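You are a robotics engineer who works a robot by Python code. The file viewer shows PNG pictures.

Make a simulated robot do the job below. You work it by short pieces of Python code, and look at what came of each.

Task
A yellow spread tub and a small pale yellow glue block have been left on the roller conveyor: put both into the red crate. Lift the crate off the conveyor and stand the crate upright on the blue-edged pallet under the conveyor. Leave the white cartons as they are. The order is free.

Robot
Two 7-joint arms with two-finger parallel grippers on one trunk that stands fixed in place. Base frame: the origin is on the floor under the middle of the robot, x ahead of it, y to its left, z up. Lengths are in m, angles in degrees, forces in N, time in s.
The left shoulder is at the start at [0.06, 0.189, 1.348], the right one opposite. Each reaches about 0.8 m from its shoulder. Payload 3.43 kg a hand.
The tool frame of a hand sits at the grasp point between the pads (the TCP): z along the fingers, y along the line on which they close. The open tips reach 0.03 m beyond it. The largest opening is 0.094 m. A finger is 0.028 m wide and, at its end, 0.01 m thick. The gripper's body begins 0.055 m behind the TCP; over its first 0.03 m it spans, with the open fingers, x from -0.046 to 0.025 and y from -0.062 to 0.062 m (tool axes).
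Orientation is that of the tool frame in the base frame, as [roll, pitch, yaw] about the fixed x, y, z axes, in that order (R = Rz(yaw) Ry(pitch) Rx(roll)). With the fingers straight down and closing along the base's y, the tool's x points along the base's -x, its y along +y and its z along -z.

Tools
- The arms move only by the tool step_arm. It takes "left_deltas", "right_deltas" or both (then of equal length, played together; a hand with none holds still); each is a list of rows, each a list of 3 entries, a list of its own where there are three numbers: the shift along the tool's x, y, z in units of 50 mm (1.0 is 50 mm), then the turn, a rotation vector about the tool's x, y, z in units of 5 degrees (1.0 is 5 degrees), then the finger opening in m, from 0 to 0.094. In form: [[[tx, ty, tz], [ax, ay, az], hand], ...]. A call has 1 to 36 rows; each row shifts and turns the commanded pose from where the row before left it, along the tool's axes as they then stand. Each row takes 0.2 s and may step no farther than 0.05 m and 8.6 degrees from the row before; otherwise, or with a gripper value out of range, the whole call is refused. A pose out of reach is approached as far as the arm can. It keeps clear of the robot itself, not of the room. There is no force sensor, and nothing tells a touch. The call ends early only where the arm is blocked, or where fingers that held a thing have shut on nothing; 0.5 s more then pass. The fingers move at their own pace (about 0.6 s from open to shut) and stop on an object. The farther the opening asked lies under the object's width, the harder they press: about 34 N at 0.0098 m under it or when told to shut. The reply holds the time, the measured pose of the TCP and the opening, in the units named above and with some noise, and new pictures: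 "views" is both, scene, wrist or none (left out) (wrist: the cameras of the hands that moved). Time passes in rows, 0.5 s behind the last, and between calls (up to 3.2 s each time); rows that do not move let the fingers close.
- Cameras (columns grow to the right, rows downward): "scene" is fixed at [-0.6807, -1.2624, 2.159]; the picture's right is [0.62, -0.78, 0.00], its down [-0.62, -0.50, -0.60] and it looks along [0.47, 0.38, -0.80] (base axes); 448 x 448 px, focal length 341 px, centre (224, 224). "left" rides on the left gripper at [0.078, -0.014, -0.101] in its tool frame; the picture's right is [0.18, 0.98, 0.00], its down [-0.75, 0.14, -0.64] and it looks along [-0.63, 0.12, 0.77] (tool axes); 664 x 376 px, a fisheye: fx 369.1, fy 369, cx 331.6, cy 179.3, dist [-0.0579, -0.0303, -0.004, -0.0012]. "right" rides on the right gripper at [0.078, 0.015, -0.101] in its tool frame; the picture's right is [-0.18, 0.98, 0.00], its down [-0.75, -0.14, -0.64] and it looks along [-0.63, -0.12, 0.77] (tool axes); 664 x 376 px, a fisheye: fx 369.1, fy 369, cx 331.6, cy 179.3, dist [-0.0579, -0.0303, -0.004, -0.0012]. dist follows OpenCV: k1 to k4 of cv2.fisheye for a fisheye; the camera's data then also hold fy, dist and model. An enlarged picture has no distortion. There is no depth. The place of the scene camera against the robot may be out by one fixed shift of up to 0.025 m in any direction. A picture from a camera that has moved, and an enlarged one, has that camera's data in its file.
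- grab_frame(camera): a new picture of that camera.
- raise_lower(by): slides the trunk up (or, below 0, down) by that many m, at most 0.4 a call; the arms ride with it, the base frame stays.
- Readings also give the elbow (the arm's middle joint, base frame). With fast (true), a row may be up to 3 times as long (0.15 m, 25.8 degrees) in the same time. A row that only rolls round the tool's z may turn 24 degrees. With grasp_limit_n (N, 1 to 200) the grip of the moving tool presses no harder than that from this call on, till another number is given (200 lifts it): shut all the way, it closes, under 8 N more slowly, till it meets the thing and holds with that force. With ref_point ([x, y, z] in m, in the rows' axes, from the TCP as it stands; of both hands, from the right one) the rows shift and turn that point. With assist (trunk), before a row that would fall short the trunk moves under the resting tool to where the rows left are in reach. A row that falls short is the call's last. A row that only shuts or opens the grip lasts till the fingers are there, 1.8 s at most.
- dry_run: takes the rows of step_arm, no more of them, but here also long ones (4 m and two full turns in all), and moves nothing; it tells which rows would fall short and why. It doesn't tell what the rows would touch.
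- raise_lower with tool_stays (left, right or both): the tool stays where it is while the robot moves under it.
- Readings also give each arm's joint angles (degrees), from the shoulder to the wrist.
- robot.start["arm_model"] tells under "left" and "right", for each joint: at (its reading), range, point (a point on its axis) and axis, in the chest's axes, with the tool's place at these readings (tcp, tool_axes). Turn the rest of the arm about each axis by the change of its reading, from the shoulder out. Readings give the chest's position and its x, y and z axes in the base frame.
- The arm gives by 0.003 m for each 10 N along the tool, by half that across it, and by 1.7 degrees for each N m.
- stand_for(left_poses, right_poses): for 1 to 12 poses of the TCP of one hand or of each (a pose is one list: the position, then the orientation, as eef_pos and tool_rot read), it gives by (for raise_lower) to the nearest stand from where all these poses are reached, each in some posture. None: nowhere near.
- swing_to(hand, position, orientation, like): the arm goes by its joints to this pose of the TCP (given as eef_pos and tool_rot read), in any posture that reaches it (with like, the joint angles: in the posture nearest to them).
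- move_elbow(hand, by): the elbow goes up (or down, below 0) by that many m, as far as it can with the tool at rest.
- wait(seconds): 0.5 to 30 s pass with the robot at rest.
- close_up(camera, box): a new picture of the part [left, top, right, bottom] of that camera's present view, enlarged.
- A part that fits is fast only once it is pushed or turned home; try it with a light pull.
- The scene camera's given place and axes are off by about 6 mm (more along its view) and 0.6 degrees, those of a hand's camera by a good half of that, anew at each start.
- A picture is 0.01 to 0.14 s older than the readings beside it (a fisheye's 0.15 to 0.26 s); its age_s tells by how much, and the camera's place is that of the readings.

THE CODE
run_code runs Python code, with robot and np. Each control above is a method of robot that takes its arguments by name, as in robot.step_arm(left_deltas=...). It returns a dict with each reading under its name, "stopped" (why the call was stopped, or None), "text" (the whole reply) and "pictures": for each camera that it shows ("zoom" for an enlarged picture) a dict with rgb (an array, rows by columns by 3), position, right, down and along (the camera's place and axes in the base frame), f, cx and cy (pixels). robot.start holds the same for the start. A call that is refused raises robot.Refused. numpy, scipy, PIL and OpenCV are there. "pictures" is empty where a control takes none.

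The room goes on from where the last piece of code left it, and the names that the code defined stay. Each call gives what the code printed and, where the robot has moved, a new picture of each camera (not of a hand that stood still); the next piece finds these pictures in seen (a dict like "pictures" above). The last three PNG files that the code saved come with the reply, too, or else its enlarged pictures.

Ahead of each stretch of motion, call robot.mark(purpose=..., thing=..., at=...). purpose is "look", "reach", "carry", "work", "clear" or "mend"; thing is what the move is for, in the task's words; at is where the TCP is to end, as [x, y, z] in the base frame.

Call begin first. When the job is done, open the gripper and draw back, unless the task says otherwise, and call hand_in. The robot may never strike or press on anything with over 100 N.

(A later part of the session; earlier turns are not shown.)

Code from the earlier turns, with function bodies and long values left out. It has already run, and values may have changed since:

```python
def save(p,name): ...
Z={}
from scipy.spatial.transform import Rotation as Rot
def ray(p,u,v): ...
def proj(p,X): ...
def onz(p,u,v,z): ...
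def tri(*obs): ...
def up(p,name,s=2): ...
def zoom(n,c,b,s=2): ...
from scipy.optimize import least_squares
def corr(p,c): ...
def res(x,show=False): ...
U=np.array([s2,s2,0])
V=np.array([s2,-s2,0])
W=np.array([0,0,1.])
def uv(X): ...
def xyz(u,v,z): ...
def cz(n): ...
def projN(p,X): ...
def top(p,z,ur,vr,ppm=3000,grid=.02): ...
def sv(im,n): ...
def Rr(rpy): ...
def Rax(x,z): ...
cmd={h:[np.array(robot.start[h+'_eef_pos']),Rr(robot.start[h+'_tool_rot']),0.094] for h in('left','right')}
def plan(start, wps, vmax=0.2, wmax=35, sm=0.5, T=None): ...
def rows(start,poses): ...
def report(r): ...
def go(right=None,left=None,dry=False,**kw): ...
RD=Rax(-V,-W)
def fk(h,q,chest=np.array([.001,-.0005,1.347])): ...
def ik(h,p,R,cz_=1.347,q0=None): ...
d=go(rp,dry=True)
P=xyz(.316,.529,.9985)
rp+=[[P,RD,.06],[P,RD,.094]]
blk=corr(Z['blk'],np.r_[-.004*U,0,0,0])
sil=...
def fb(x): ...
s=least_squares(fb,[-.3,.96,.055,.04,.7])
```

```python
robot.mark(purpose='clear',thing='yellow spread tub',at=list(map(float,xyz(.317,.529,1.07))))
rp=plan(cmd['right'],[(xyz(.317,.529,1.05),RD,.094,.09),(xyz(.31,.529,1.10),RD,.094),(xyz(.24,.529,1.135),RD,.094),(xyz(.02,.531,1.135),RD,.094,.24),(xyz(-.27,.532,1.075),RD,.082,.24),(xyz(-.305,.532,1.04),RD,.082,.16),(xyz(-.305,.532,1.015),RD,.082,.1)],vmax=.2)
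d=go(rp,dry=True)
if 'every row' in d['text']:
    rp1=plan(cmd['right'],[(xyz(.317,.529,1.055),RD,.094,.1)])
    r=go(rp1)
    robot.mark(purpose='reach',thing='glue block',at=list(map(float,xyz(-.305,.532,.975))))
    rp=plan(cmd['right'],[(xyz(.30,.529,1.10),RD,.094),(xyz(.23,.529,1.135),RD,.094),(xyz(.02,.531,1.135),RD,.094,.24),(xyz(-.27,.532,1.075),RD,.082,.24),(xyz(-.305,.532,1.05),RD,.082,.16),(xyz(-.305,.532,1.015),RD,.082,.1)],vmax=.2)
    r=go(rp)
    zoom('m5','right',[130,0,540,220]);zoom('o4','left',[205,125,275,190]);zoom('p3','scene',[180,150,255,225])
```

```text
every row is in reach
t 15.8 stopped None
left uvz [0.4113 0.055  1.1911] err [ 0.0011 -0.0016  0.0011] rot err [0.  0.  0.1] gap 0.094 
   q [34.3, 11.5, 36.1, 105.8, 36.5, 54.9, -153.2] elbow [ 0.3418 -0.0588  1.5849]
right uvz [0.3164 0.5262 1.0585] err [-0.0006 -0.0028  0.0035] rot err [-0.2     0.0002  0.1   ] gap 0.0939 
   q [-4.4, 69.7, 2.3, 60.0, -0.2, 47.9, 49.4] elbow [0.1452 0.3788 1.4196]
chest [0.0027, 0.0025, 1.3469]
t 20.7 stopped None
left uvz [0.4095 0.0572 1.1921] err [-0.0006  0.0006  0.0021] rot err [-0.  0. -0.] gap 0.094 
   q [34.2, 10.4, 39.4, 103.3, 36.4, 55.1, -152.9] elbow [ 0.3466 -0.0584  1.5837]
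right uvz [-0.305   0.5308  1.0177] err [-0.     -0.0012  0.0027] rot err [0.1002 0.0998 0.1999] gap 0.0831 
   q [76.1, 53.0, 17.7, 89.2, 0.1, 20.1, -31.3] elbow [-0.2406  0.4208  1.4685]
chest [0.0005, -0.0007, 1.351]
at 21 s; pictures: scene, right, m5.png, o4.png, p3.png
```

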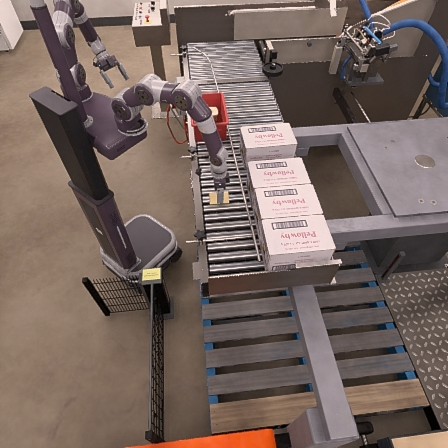

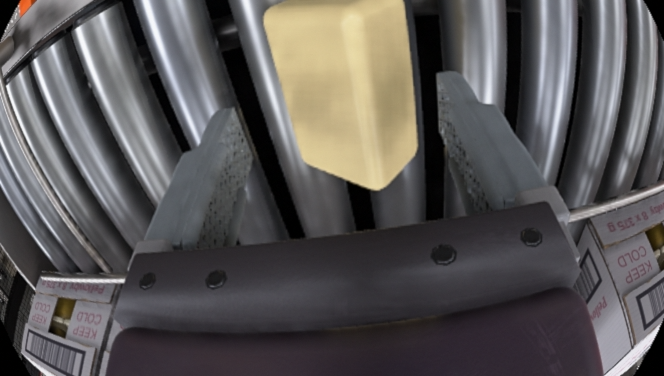

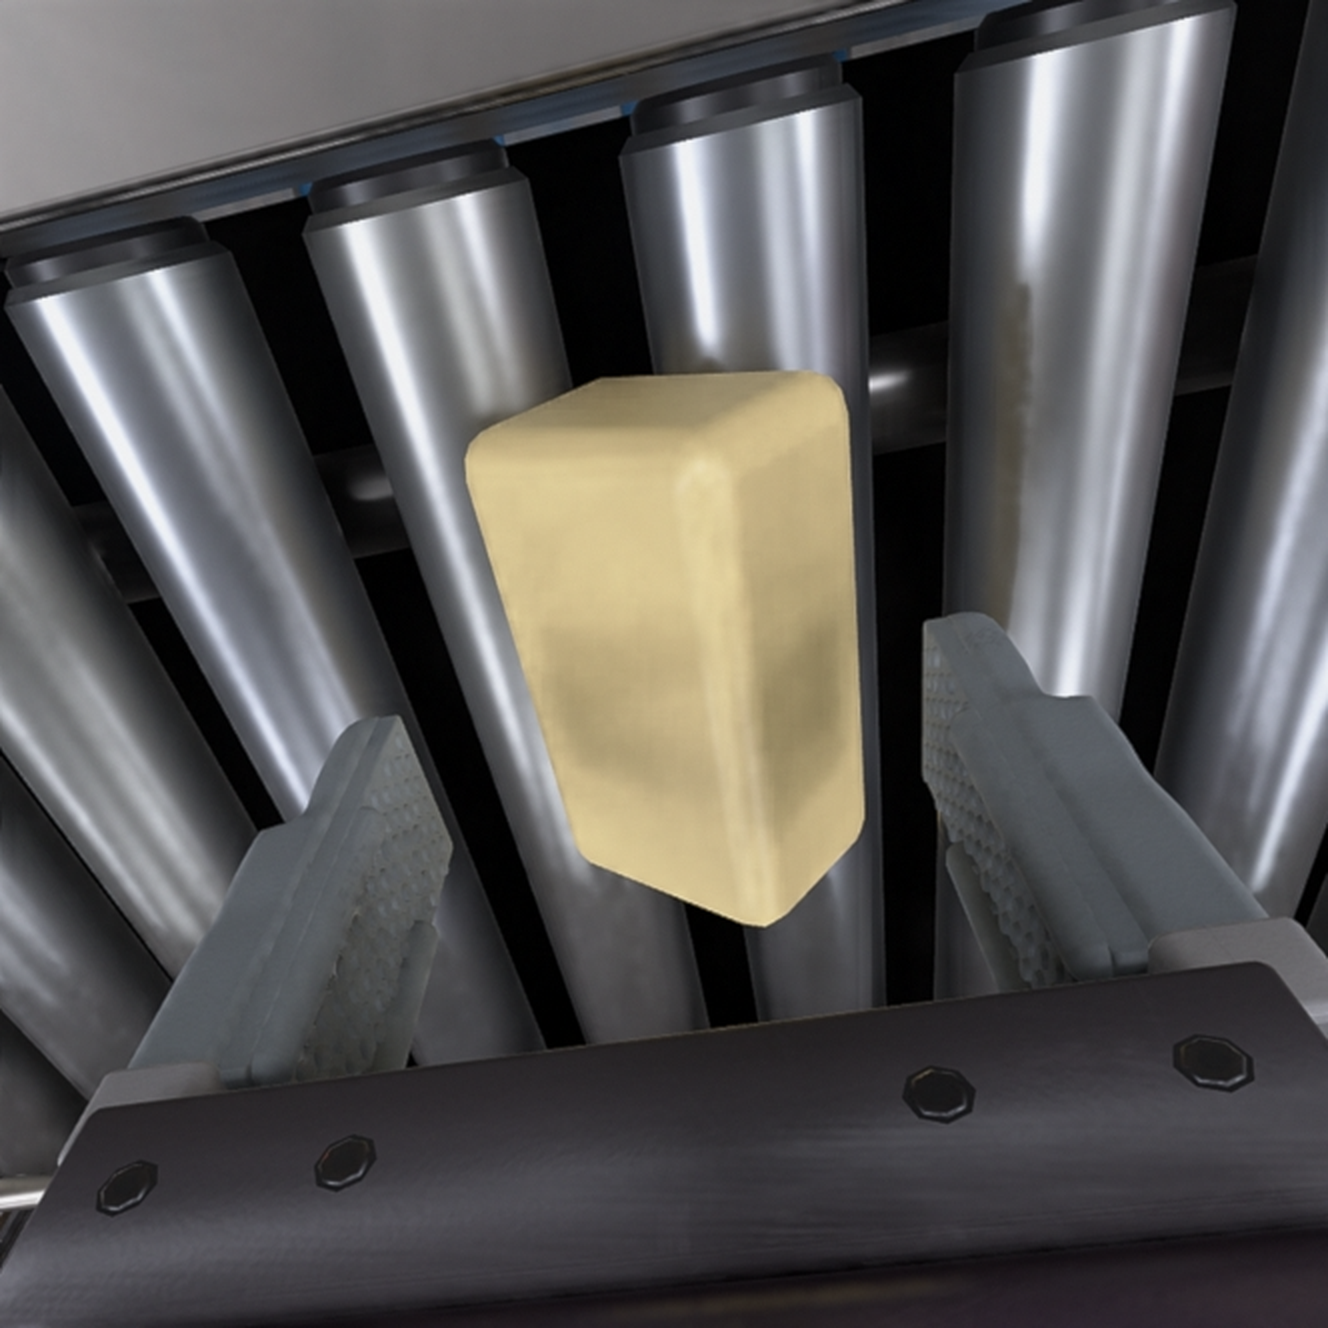

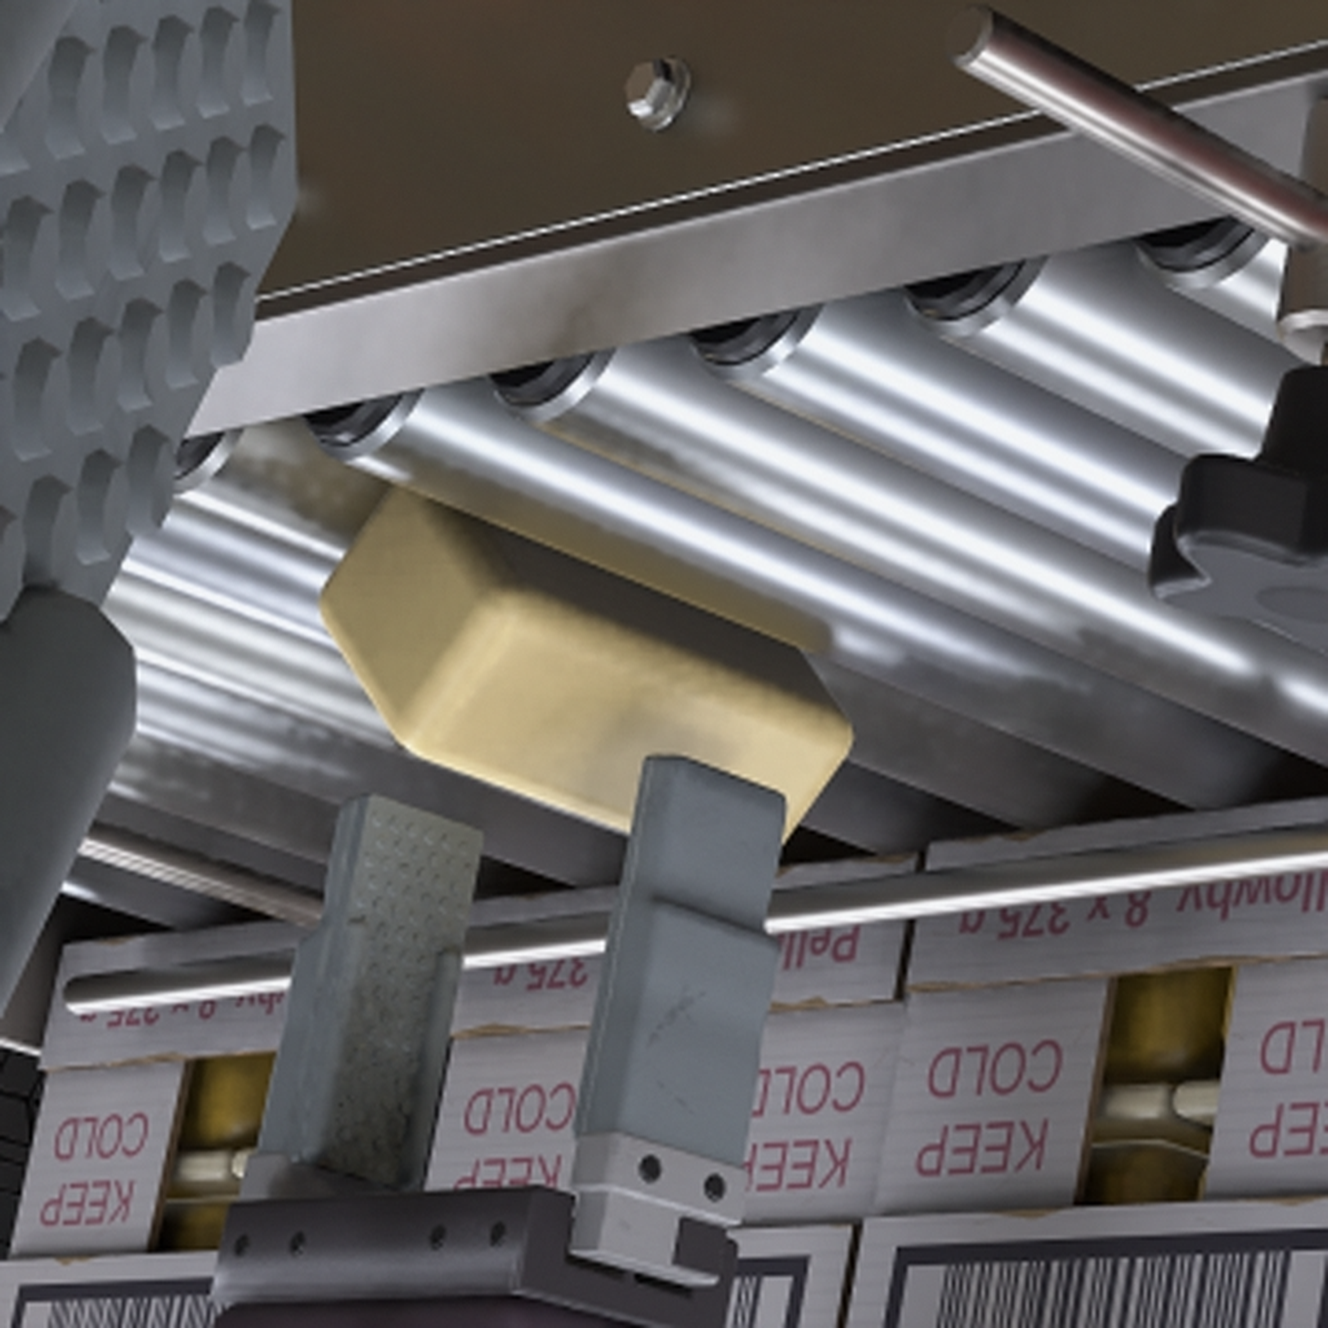

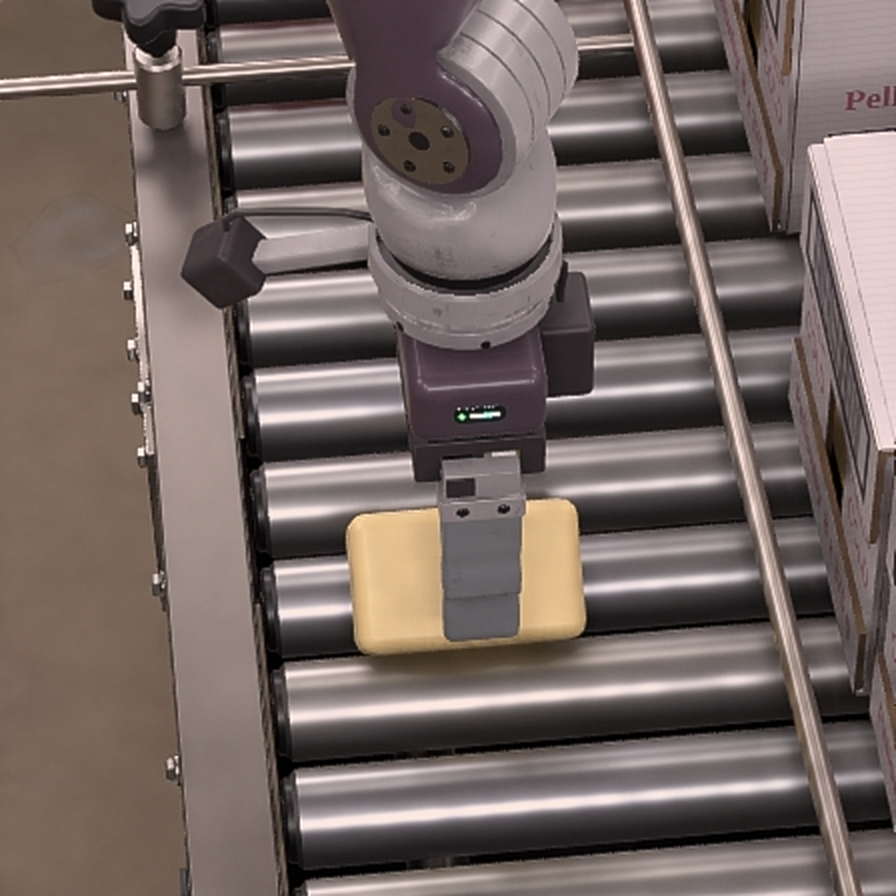

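```python
m=Z['m5'];o=Z['o4']
for nm,a,b in [('tip -u near',(399,716),(366,796)),('tip -u far',(453,846),(482,829)),('tip +u near',(924,622),(645,757)),('top',(708,470),(412,738)),('-u',(474,452),(326,600)),('+u',(835,392),(505,598)),('+u far',(860,825),(848,738)),('roller top',(745,130),(345,460)),('roller top2',(1108,36),(537,418))]:
    X,e=tri((m,a[0]/2,a[1]/2),(o,b[0]/2,b[1]/2));print(nm,uv(X),e)
for p in [(330,300),(545,270),(635,250),(864,220),(953,200),(1205,180)]: print(uv(onz(m,p[0]/2,p[1]/2,.922)))
```

```text
tip -u near [-0.3452  0.5183  0.9795] [0.0018 0.0018]
tip -u far [-0.3454  0.5466  0.9783] [0.0022 0.0022]
tip +u near [-0.2575  0.5168  0.9808] [0.002 0.002]
top [-0.288   0.4877  0.983 ] [0.0022 0.0022]
-u [-0.326   0.4873  0.9506] [0.001 0.001]
+u [-0.2664  0.4867  0.9582] [0.0021 0.0021]
+u far [-0.2655  0.5695  0.9598] [0.0022 0.0022]
roller top [-0.2751  0.4533  0.9414] [0.0017 0.0017]
roller top2 [-0.2223  0.4536  0.9403] [0.0006 0.0006]
[-0.3498  0.4646  0.922 ]
[-0.3101  0.4673  0.922 ]
[-0.2937  0.4674  0.922 ]
[-0.2537  0.4705  0.922 ]
[-0.2385  0.4705  0.922 ]
[-0.1964  0.4756  0.922 ]
at 21 s; pictures: none, as the robot has not moved
```

```python
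def Rlean(a): a=np.radians(a);return Rax(-V,np.sin(a)*U-np.cos(a)*W)
RB=Rlean(5);PB=xyz(-.302,.529,.9815)
rp=plan(cmd['right'],[(PB,RB,.082,.06)])
rp+=[[PB,RB,.082],[PB,RB,.03]]
r=go(rp,grasp_limit_n=15)
zoom('o5','left',[205,125,275,190],1)
```

```text
t 23.3 stopped None
left uvz [0.4091 0.0573 1.1922] err [-0.001   0.0007  0.0022] rot err [ 0.0707  0.0707 -0.    ] gap 0.094 
   q [34.2, 10.4, 39.4, 103.3, 36.4, 55.1, -152.9] elbow [ 0.3466 -0.0584  1.5837]
right uvz [-0.3017  0.5278  0.985 ] err [ 0.0003 -0.0012  0.0035] rot err [ 0.3   -0.4    0.001] gap 0.0675 
   q [77.9, 59.0, 18.1, 84.2, 10.3, 21.7, -42.7] elbow [-0.254   0.4268  1.4352]
chest [0.0003, -0.0011, 1.351]
at 23 s; pictures: scene, right, o5.png
```

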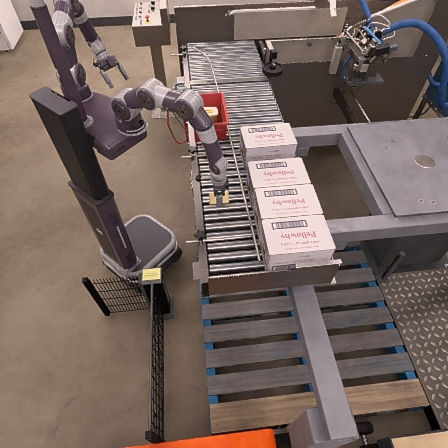

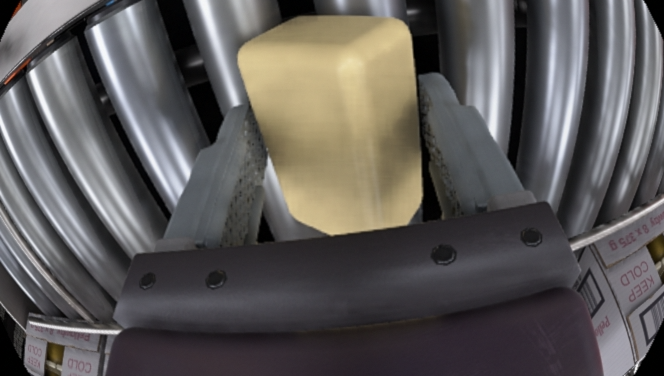

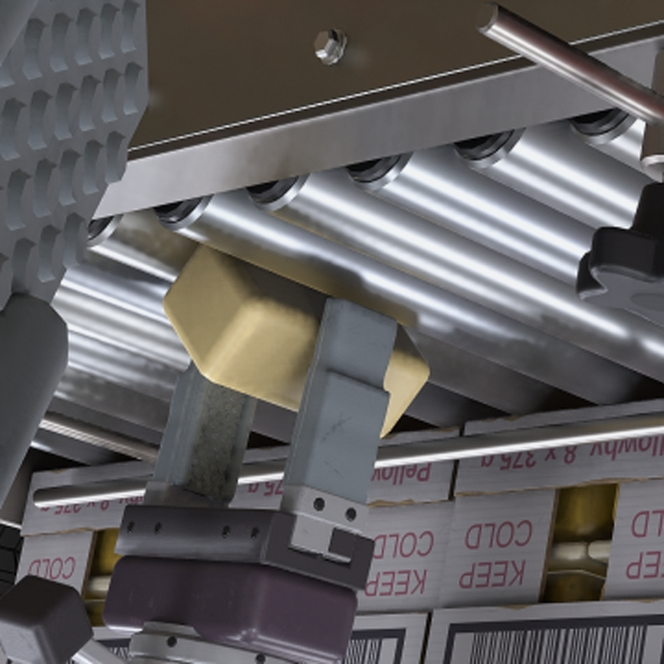

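```python
robot.mark(purpose='carry',thing='glue block',at=list(map(float,xyz(.208,.522,.995))))
rp=plan(cmd['right'],[(xyz(-.302,.529,1.035),RB,.03,.09)])
r=go(rp)
zoom('o6','left',[205,135,275,200]);zoom('m6','right',[130,0,540,220],1)
```

```text
t 25.0 stopped None
left uvz [0.4094 0.0573 1.1921] err [-0.0007  0.0007  0.0021] rot err [-0.0707 -0.0707 -0.    ] gap 0.094 
   q [34.2, 10.4, 39.4, 103.3, 36.4, 55.1, -152.9] elbow [ 0.3466 -0.0584  1.5837]
right uvz [-0.3009  0.5279  1.0381] err [ 0.0011 -0.0011  0.0031] rot err [ 0.2998 -0.2003  0.1005] gap 0.0674 
   q [77.9, 50.6, 17.4, 89.5, 9.0, 25.6, -41.2] elbow [-0.2436  0.4136  1.4787]
chest [0.0004, -0.0009, 1.351]
at 25 s; pictures: scene, right, o6.png, m6.png
```

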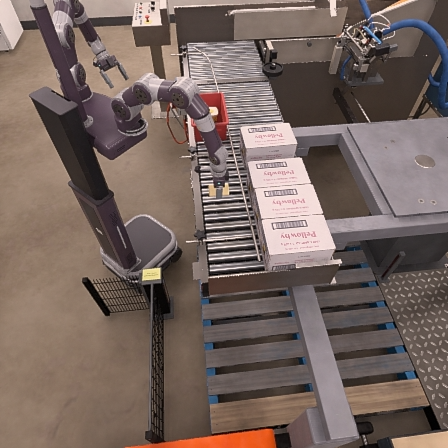

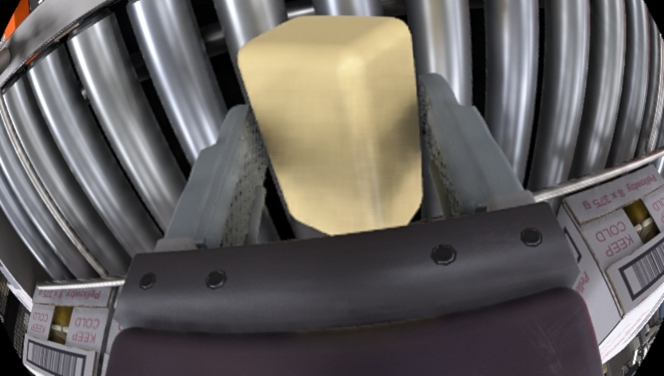

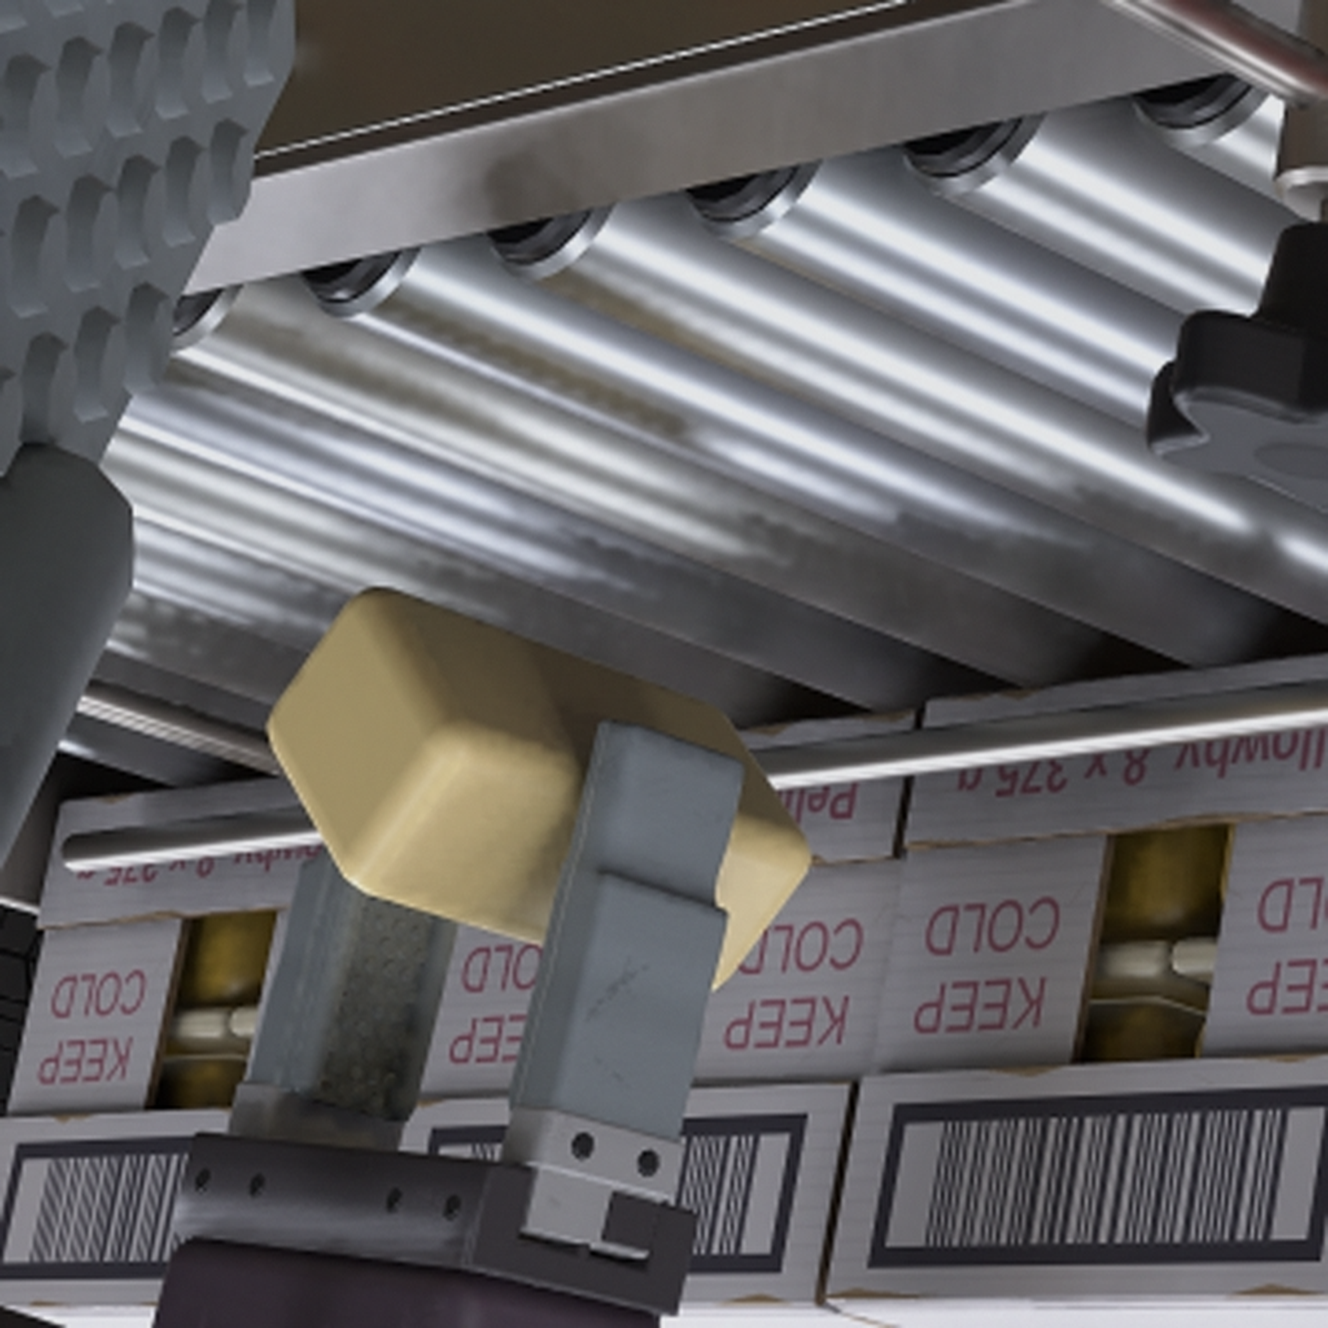

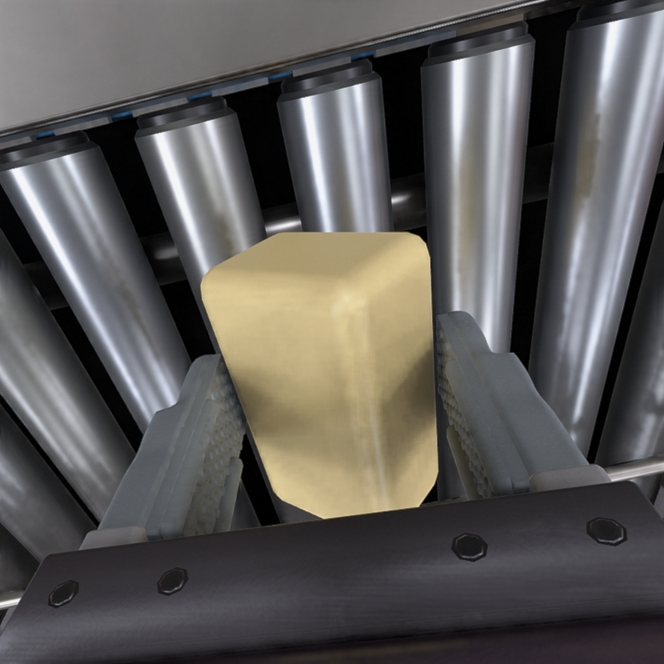

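```python
RP=Rlean(-12)
rp=plan(cmd['right'],[(xyz(-.26,.53,1.085),Rlean(3),.03),(xyz(.02,.53,1.15),Rlean(-6),.03),(xyz(.17,.528,1.15),RP,.03),(xyz(.203,.528,1.13),RP,.03,.15),(xyz(.203,.528,1.05),RP,.03,.12)],vmax=.22)
d=go(rp,dry=True)
if 'every row' in d['text']:
    r=go(rp)
    zoom('p4','scene',[170,75,245,150]);zoom('m7','right',[60,0,600,200])
```

```text
every row is in reach
t 29.7 stopped None
left uvz [0.4128 0.0563 1.1916] err [ 0.0027 -0.0003  0.0016] rot err [-0.0707 -0.0707 -0.    ] gap 0.094 
   q [34.3, 10.2, 39.5, 103.5, 36.4, 55.0, -153.1] elbow [ 0.3461 -0.0605  1.5813]
right uvz [0.2041 0.5264 1.0514] err [ 0.0011 -0.0016  0.0014] rot err [ 0.1     0.0002 -0.2   ] gap 0.0674 
   q [1.1, 58.8, 12.5, 72.7, -12.1, 45.0, 53.2] elbow [0.1159 0.3918 1.4555]
chest [0.0033, 0.0005, 1.3505]
at 30 s; pictures: scene, right, p4.png, m7.png
```

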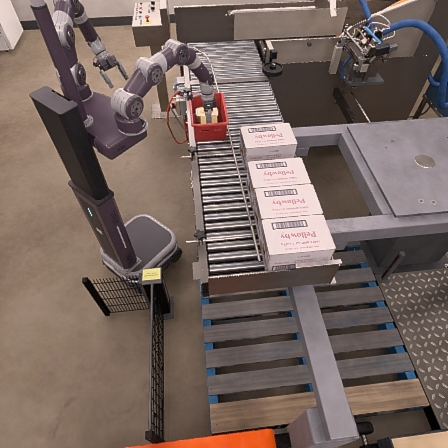

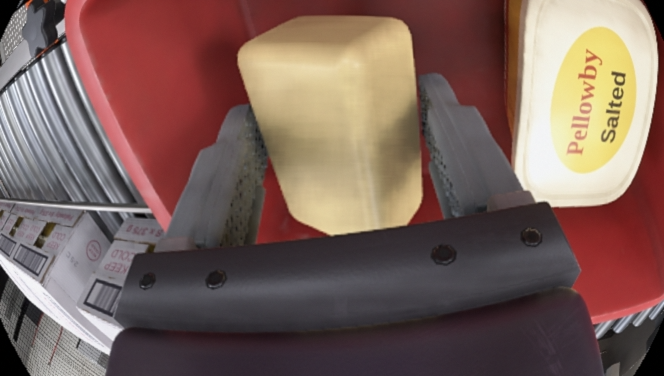

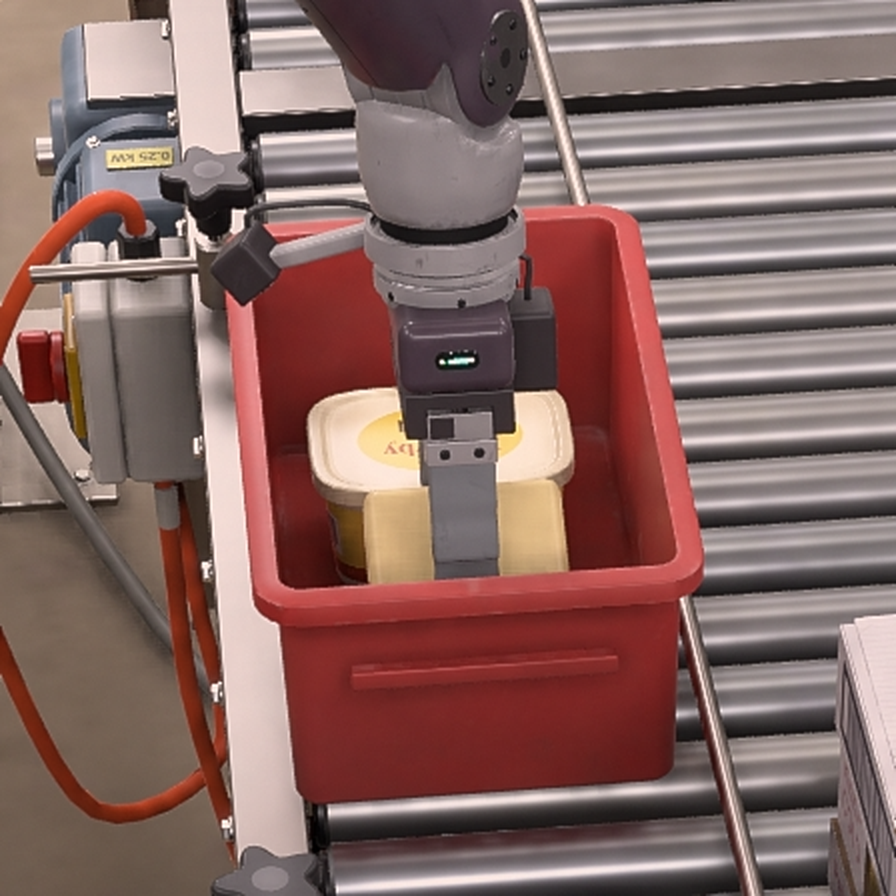

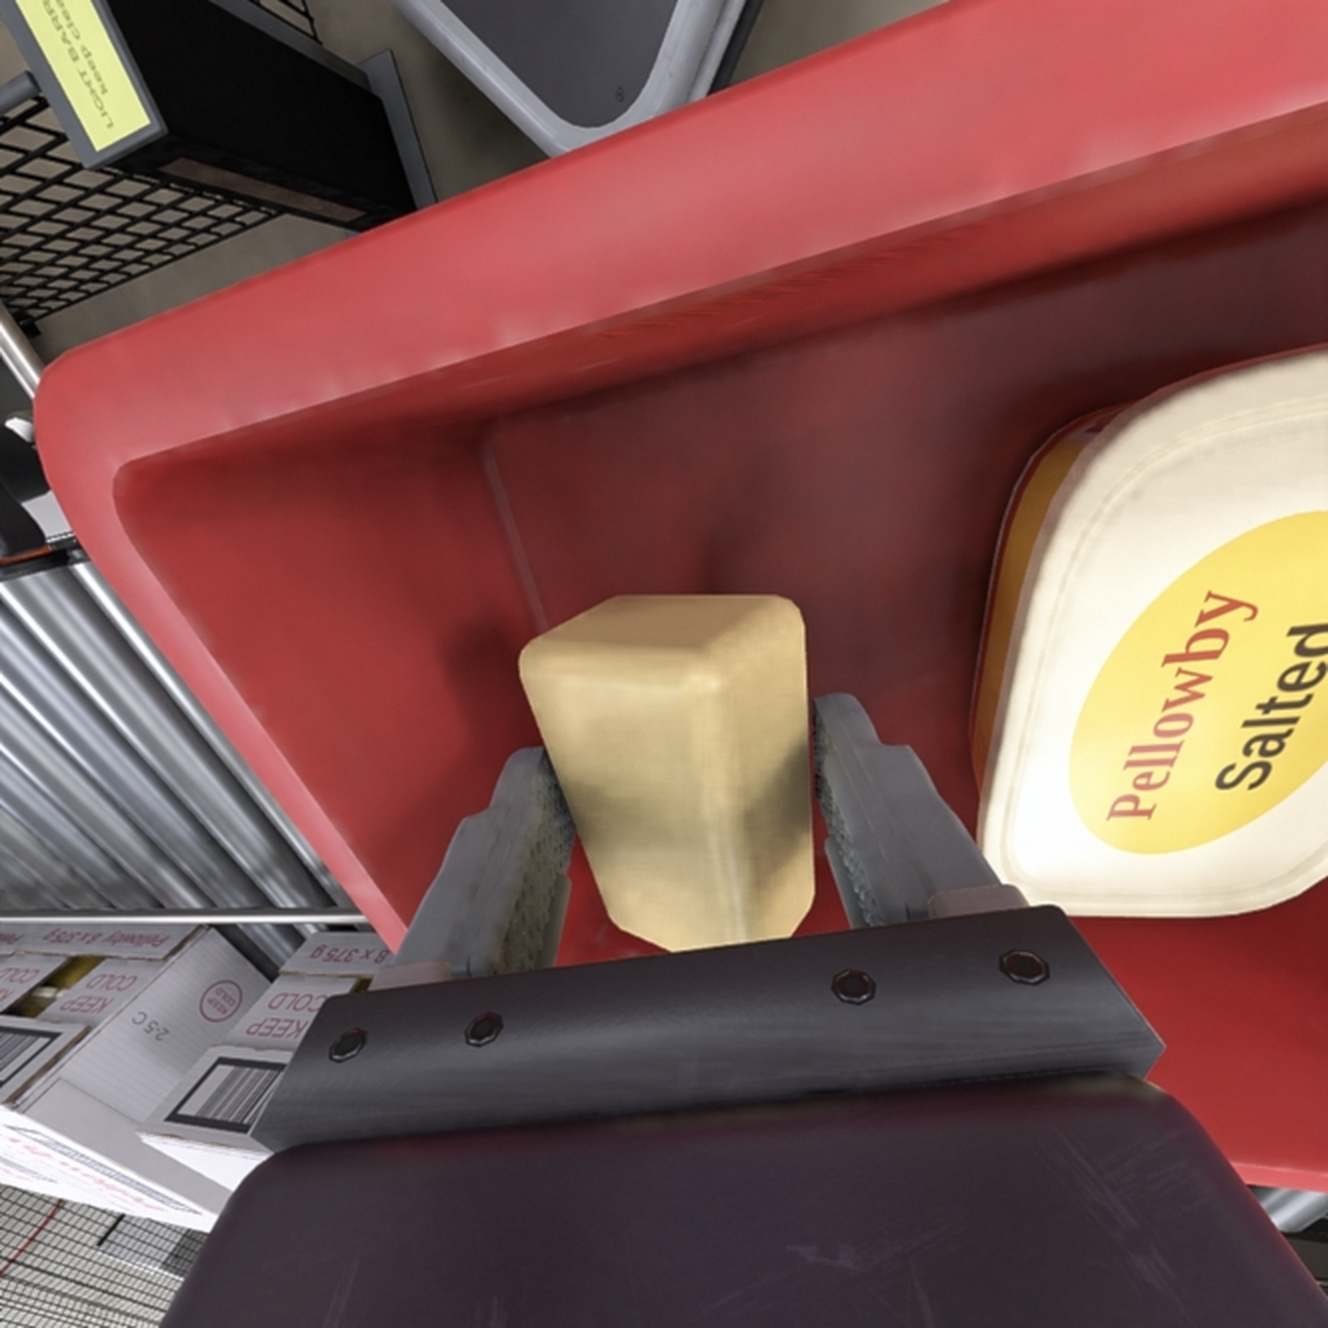

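```python
m=Z['m7']
te=uv(onz(m,1000/2,700/2,1.012));fl=uv(onz(m,530/2,590/2,.952));print(te,fl)
if te[0]>.268 and fl[0]<.148:
    P=xyz(.203,.528,1.0005)
    rp=plan(cmd['right'],[(P,RP,.03,.06)])
    rp+=[[P,RP,.03],[P,RP,.071],[P,RP,.076],[P,RP,.081],[P,RP,.086]]
    r=go(rp)
    zoom('m8','right',[60,0,600,200],1)
```

```text
[0.2781 0.5157 1.012 ] [0.1402 0.4906 0.952 ]
t 32.6 stopped None
left uvz [0.4129 0.0562 1.1916] err [ 0.0028 -0.0004  0.0016] rot err [-0.0707 -0.0707 -0.    ] gap 0.094 
   q [34.3, 10.2, 39.5, 103.5, 36.4, 55.0, -153.1] elbow [ 0.3461 -0.0605  1.5813]
right uvz [0.2021 0.5259 1.0018] err [-0.0009 -0.0021  0.0013] rot err [ 0.2    -0.2     0.0003] gap 0.0861 
   q [1.1, 66.1, 13.1, 67.7, -12.8, 42.4, 54.1] elbow [0.1232 0.3993 1.4106]
chest [0.0032, 0.0006, 1.3505]
at 33 s; pictures: scene, right, m8.png
```

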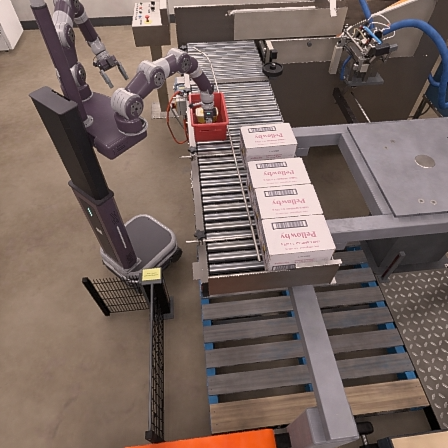

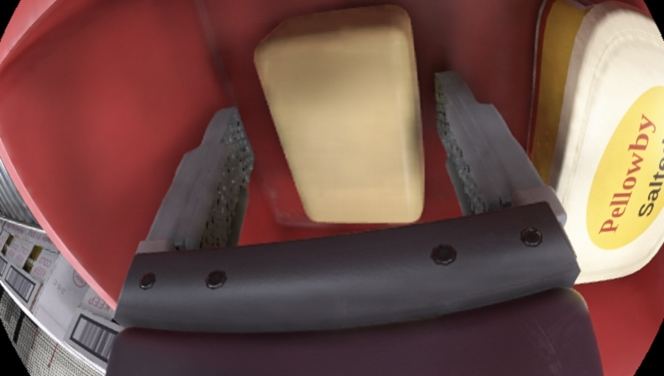

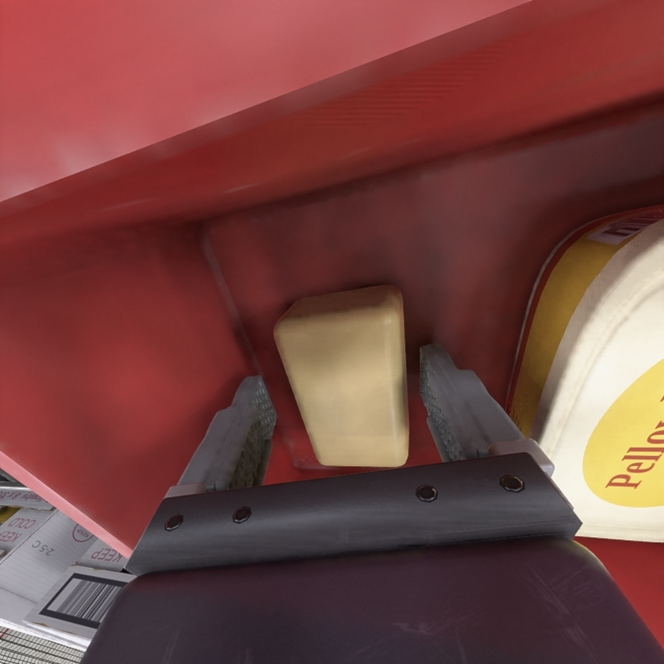

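```python
RC=Rax(-U,-W)
def Ryaw(a,R): return Rot.from_euler('z',a,degrees=True)*R
wp=[(xyz(.214,.528,1.06),Rlean(-9),.086,.12),(xyz(.24,.51,1.13),Ryaw(40,Rlean(-3)),.06),(xyz(.275,.437,1.145),Ryaw(84,RD),.036),(xyz(.275,.437,1.12),RC,.036,.1)]
rp=plan(cmd['right'],wp,wmax=40)
d=go(rp,dry=True)
if 'every row' in d['text']:
    robot.mark(purpose='reach',thing='red crate',at=list(map(float,xyz(.275,.437,1.04))))
    r=go(rp)
    zoom('o7','left',[320,70,540,260]);zoom('m9','right',[130,0,540,220]);zoom('p5','scene',[160,75,235,150])
```

```text
every row is in reach
t 36.3 stopped None
left uvz [0.4131 0.056  1.1915] err [ 0.003  -0.0006  0.0015] rot err [-0.1414 -0.1414 -0.    ] gap 0.094 
   q [34.3, 10.3, 39.5, 103.5, 36.4, 55.0, -153.1] elbow [ 0.3461 -0.0605  1.5813]
right uvz [0.2765 0.433  1.1241] err [ 0.0015 -0.004   0.0041] rot err [ 0.0997 -0.2002  0.1998] gap 0.0359 
   q [-10.0, 41.9, 15.4, 86.1, 0.1, 36.8, -35.3] elbow [0.1195 0.3246 1.5245]
chest [0.003, 0.001, 1.3505]
at 36 s; pictures: scene, right, o7.png, m9.png, p5.png
```

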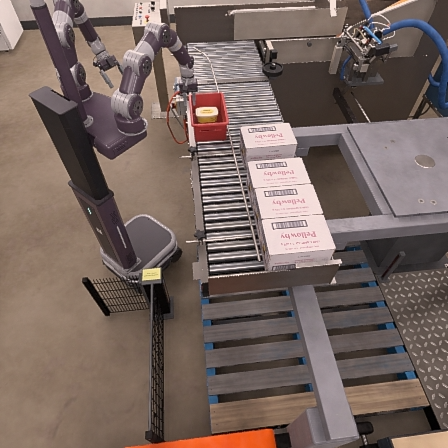

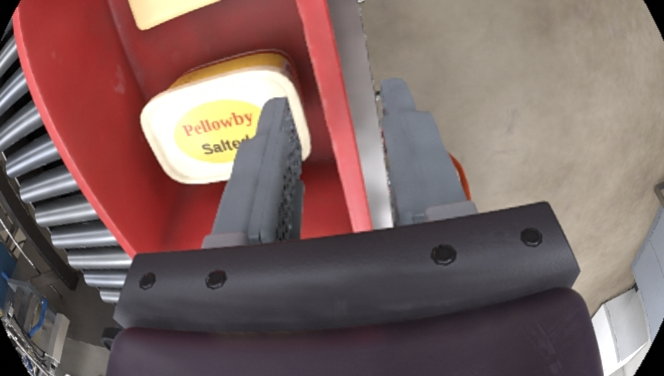

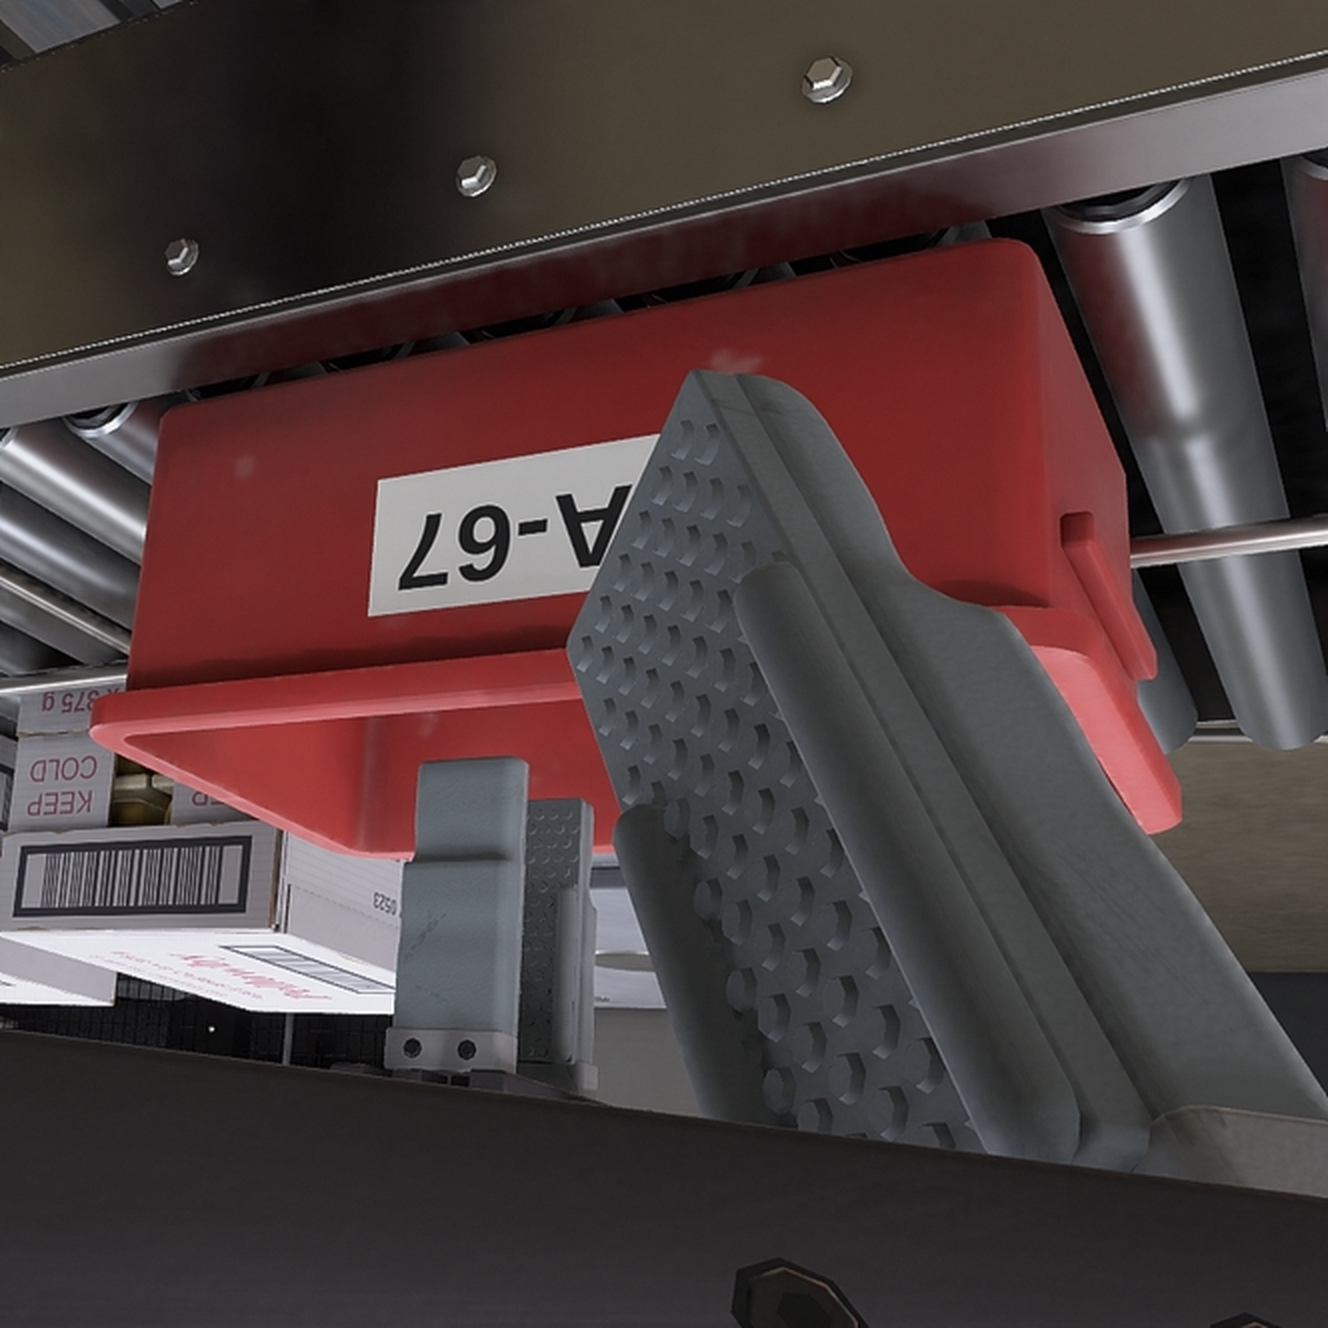

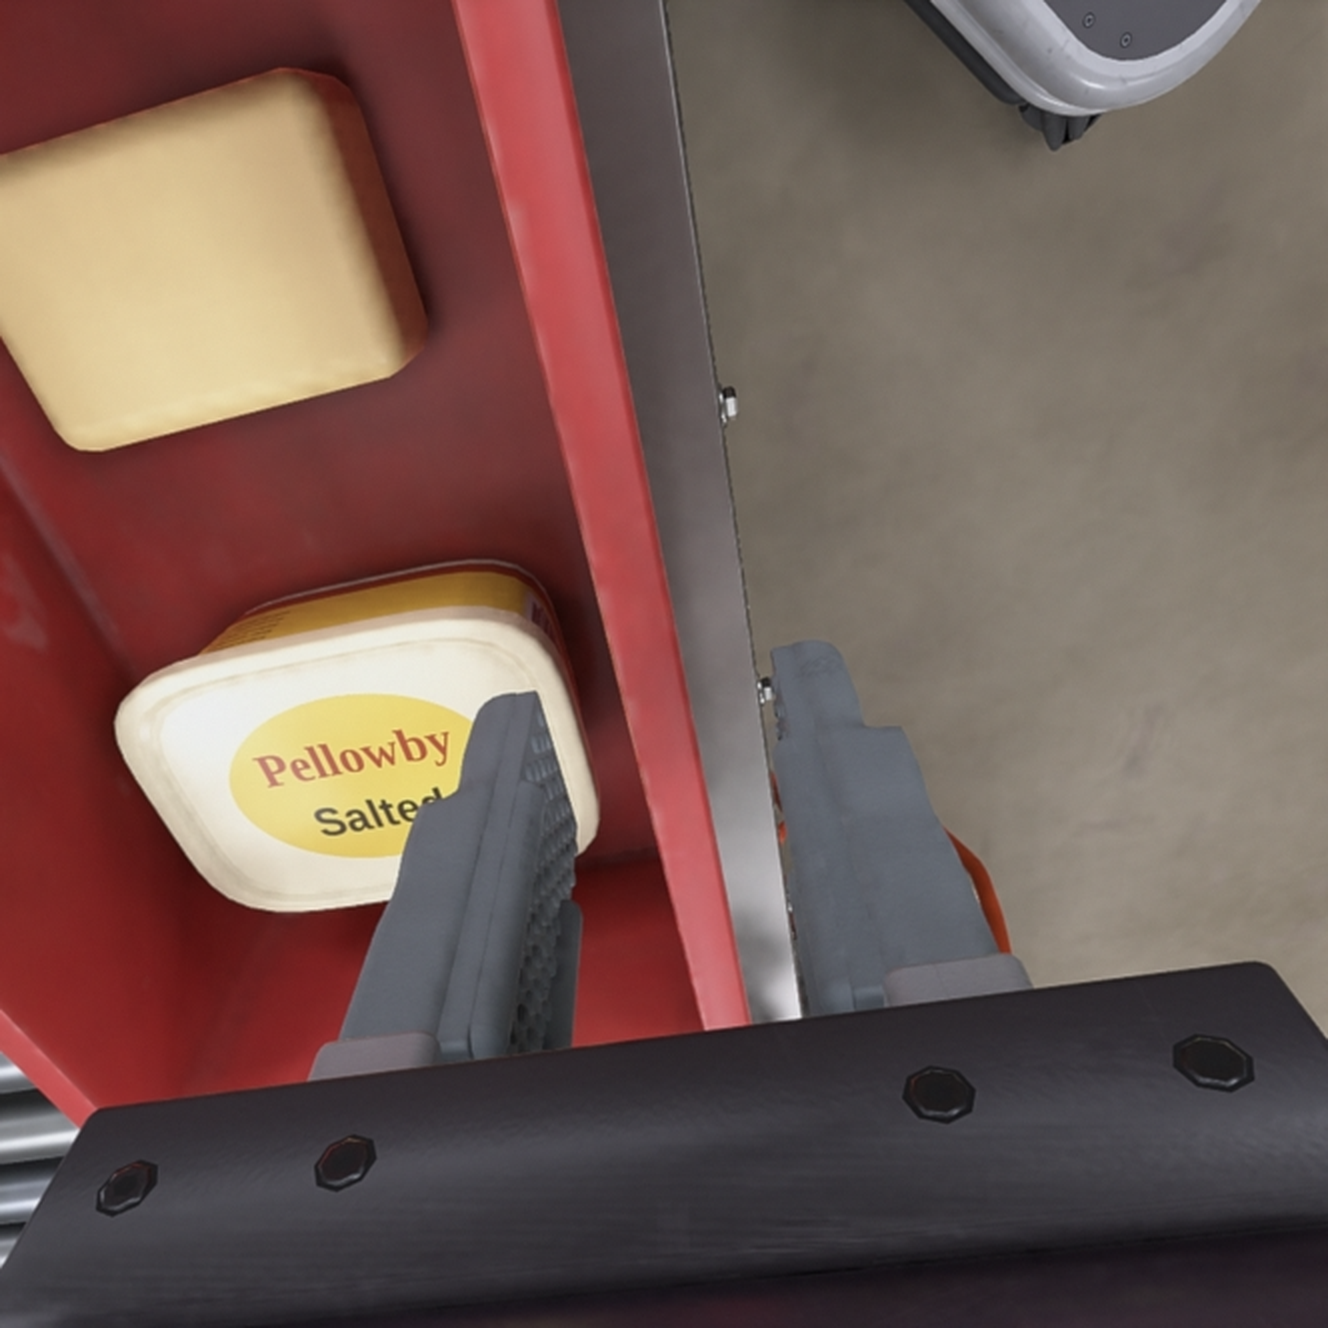

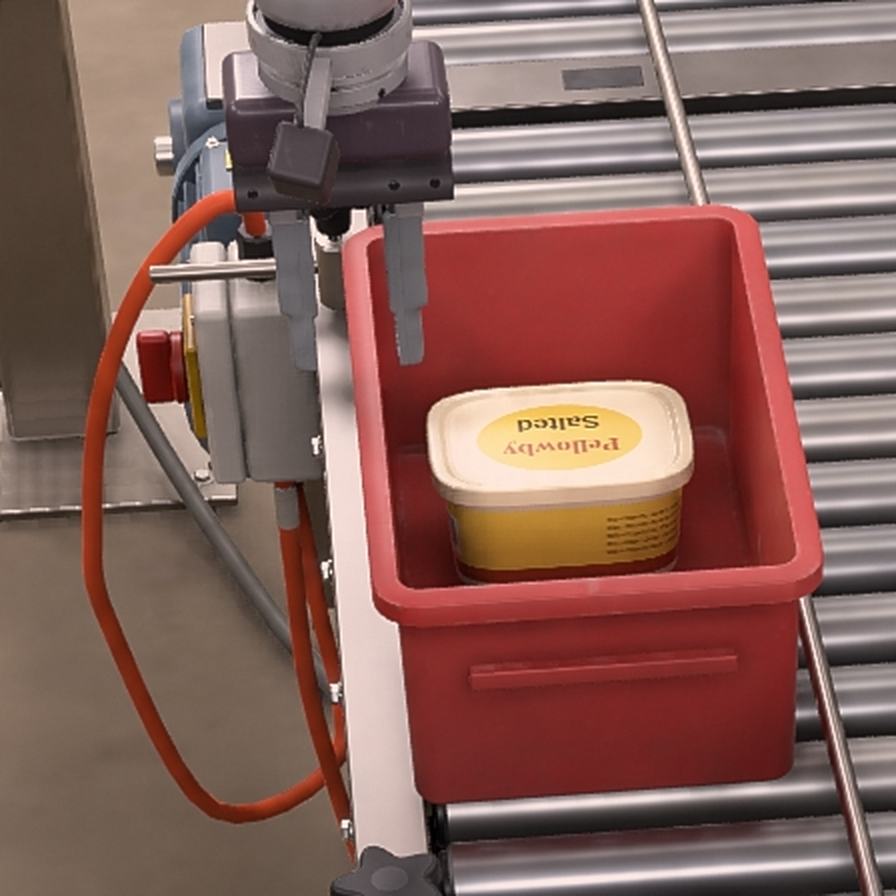

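```python
def onv(p,a,b,v):
    o,d=ray(p,a,b);return uv(o+d*(v-o@V)/(d@V))
o=Z['o7'];m=Z['m9']
print('outer tip',onv(o,470/2,759/2,.433-.018-.008),'rim top',onv(o,500/2,686/2,.431),'lip bottom',onv(o,500/2,653/2,.431),'crate bottom',onv(o,550/2,325/2,.446),onv(o,165/2,412/2,.455),onv(o,1028/2,245/2,.452))
zt=m['position'][2]-.131
print([uv(onz(m,a/2,b/2,zt)) for a,b in[(536,692),(772,650)]])
print([uv(onz(m,a/2,b/2,1.075)) for a,b in[(456,10),(558,10),(617,650),(678,650),(703,1020),(748,1020)]])
q=Z['q']
print('conveyor underside',[onv(q,a/2,b/2,.41) for a,b in[(310,795),(700,655),(1300,435)]])
# pallet board corners: left q against scene c / right k
for a,obs in [((35,524),(cz('SC'),636/3,1300/3)),((78,485),(cz('SC'),629/3,1214/3)),((527,108),(cz('k'),735/2,240/2)),((494,124),(cz('k'),682/2,193/2)),((424,192),(cz('k'),556/2,88/2)),((397,208),(cz('k'),497/2,37/2)),((642,10),(cz('k'),880/2,364/2))]:
    X,e=tri((q,a[0]/2,a[1]/2),obs);print(uv(X),e)
sv(top(q,.1,(-.7,.2),(.2,1.0),1200,.05),'t1')
```

```text
outer tip [0.2792 0.407  1.0896] rim top [0.2759 0.431  1.0611] lip bottom [0.2753 0.431  1.0512] crate bottom [0.2793 0.446  0.9406] [0.1313 0.455  0.9375] [0.41   0.452  0.9435]
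[array([0.2645, 0.4484, 1.0933]), array([0.2643, 0.4109, 1.0933])]
[array([0.1861, 0.4389, 1.075 ]), array([0.1882, 0.4271, 1.075 ]), array([0.268 , 0.4364, 1.075 ]), array([0.27  , 0.4259, 1.075 ]), array([0.365, 0.435, 1.075]), array([0.367 , 0.4243, 1.075 ])]
conveyor underside [array([-0.2617,  0.41  ,  0.8056]), array([0.1426, 0.41  , 0.8077]), array([0.464 , 0.41  , 0.8069])]
[-1.1602  0.398   0.1224] [0.0052 0.0052]
[-1.0257  0.3977  0.1149] [0.0056 0.0056]
[-0.1258  0.3965  0.1266] [0.0032 0.0032]
[-0.1724  0.3962  0.109 ] [0.0032 0.0032]
[-0.272   0.3971  0.1202] [0.0036 0.0036]
[-0.3193  0.3976  0.1059] [0.0042 0.0042]
[0.0061 0.398  0.119 ] [0.0041 0.0041]
at 36 s; pictures: t1.png
```

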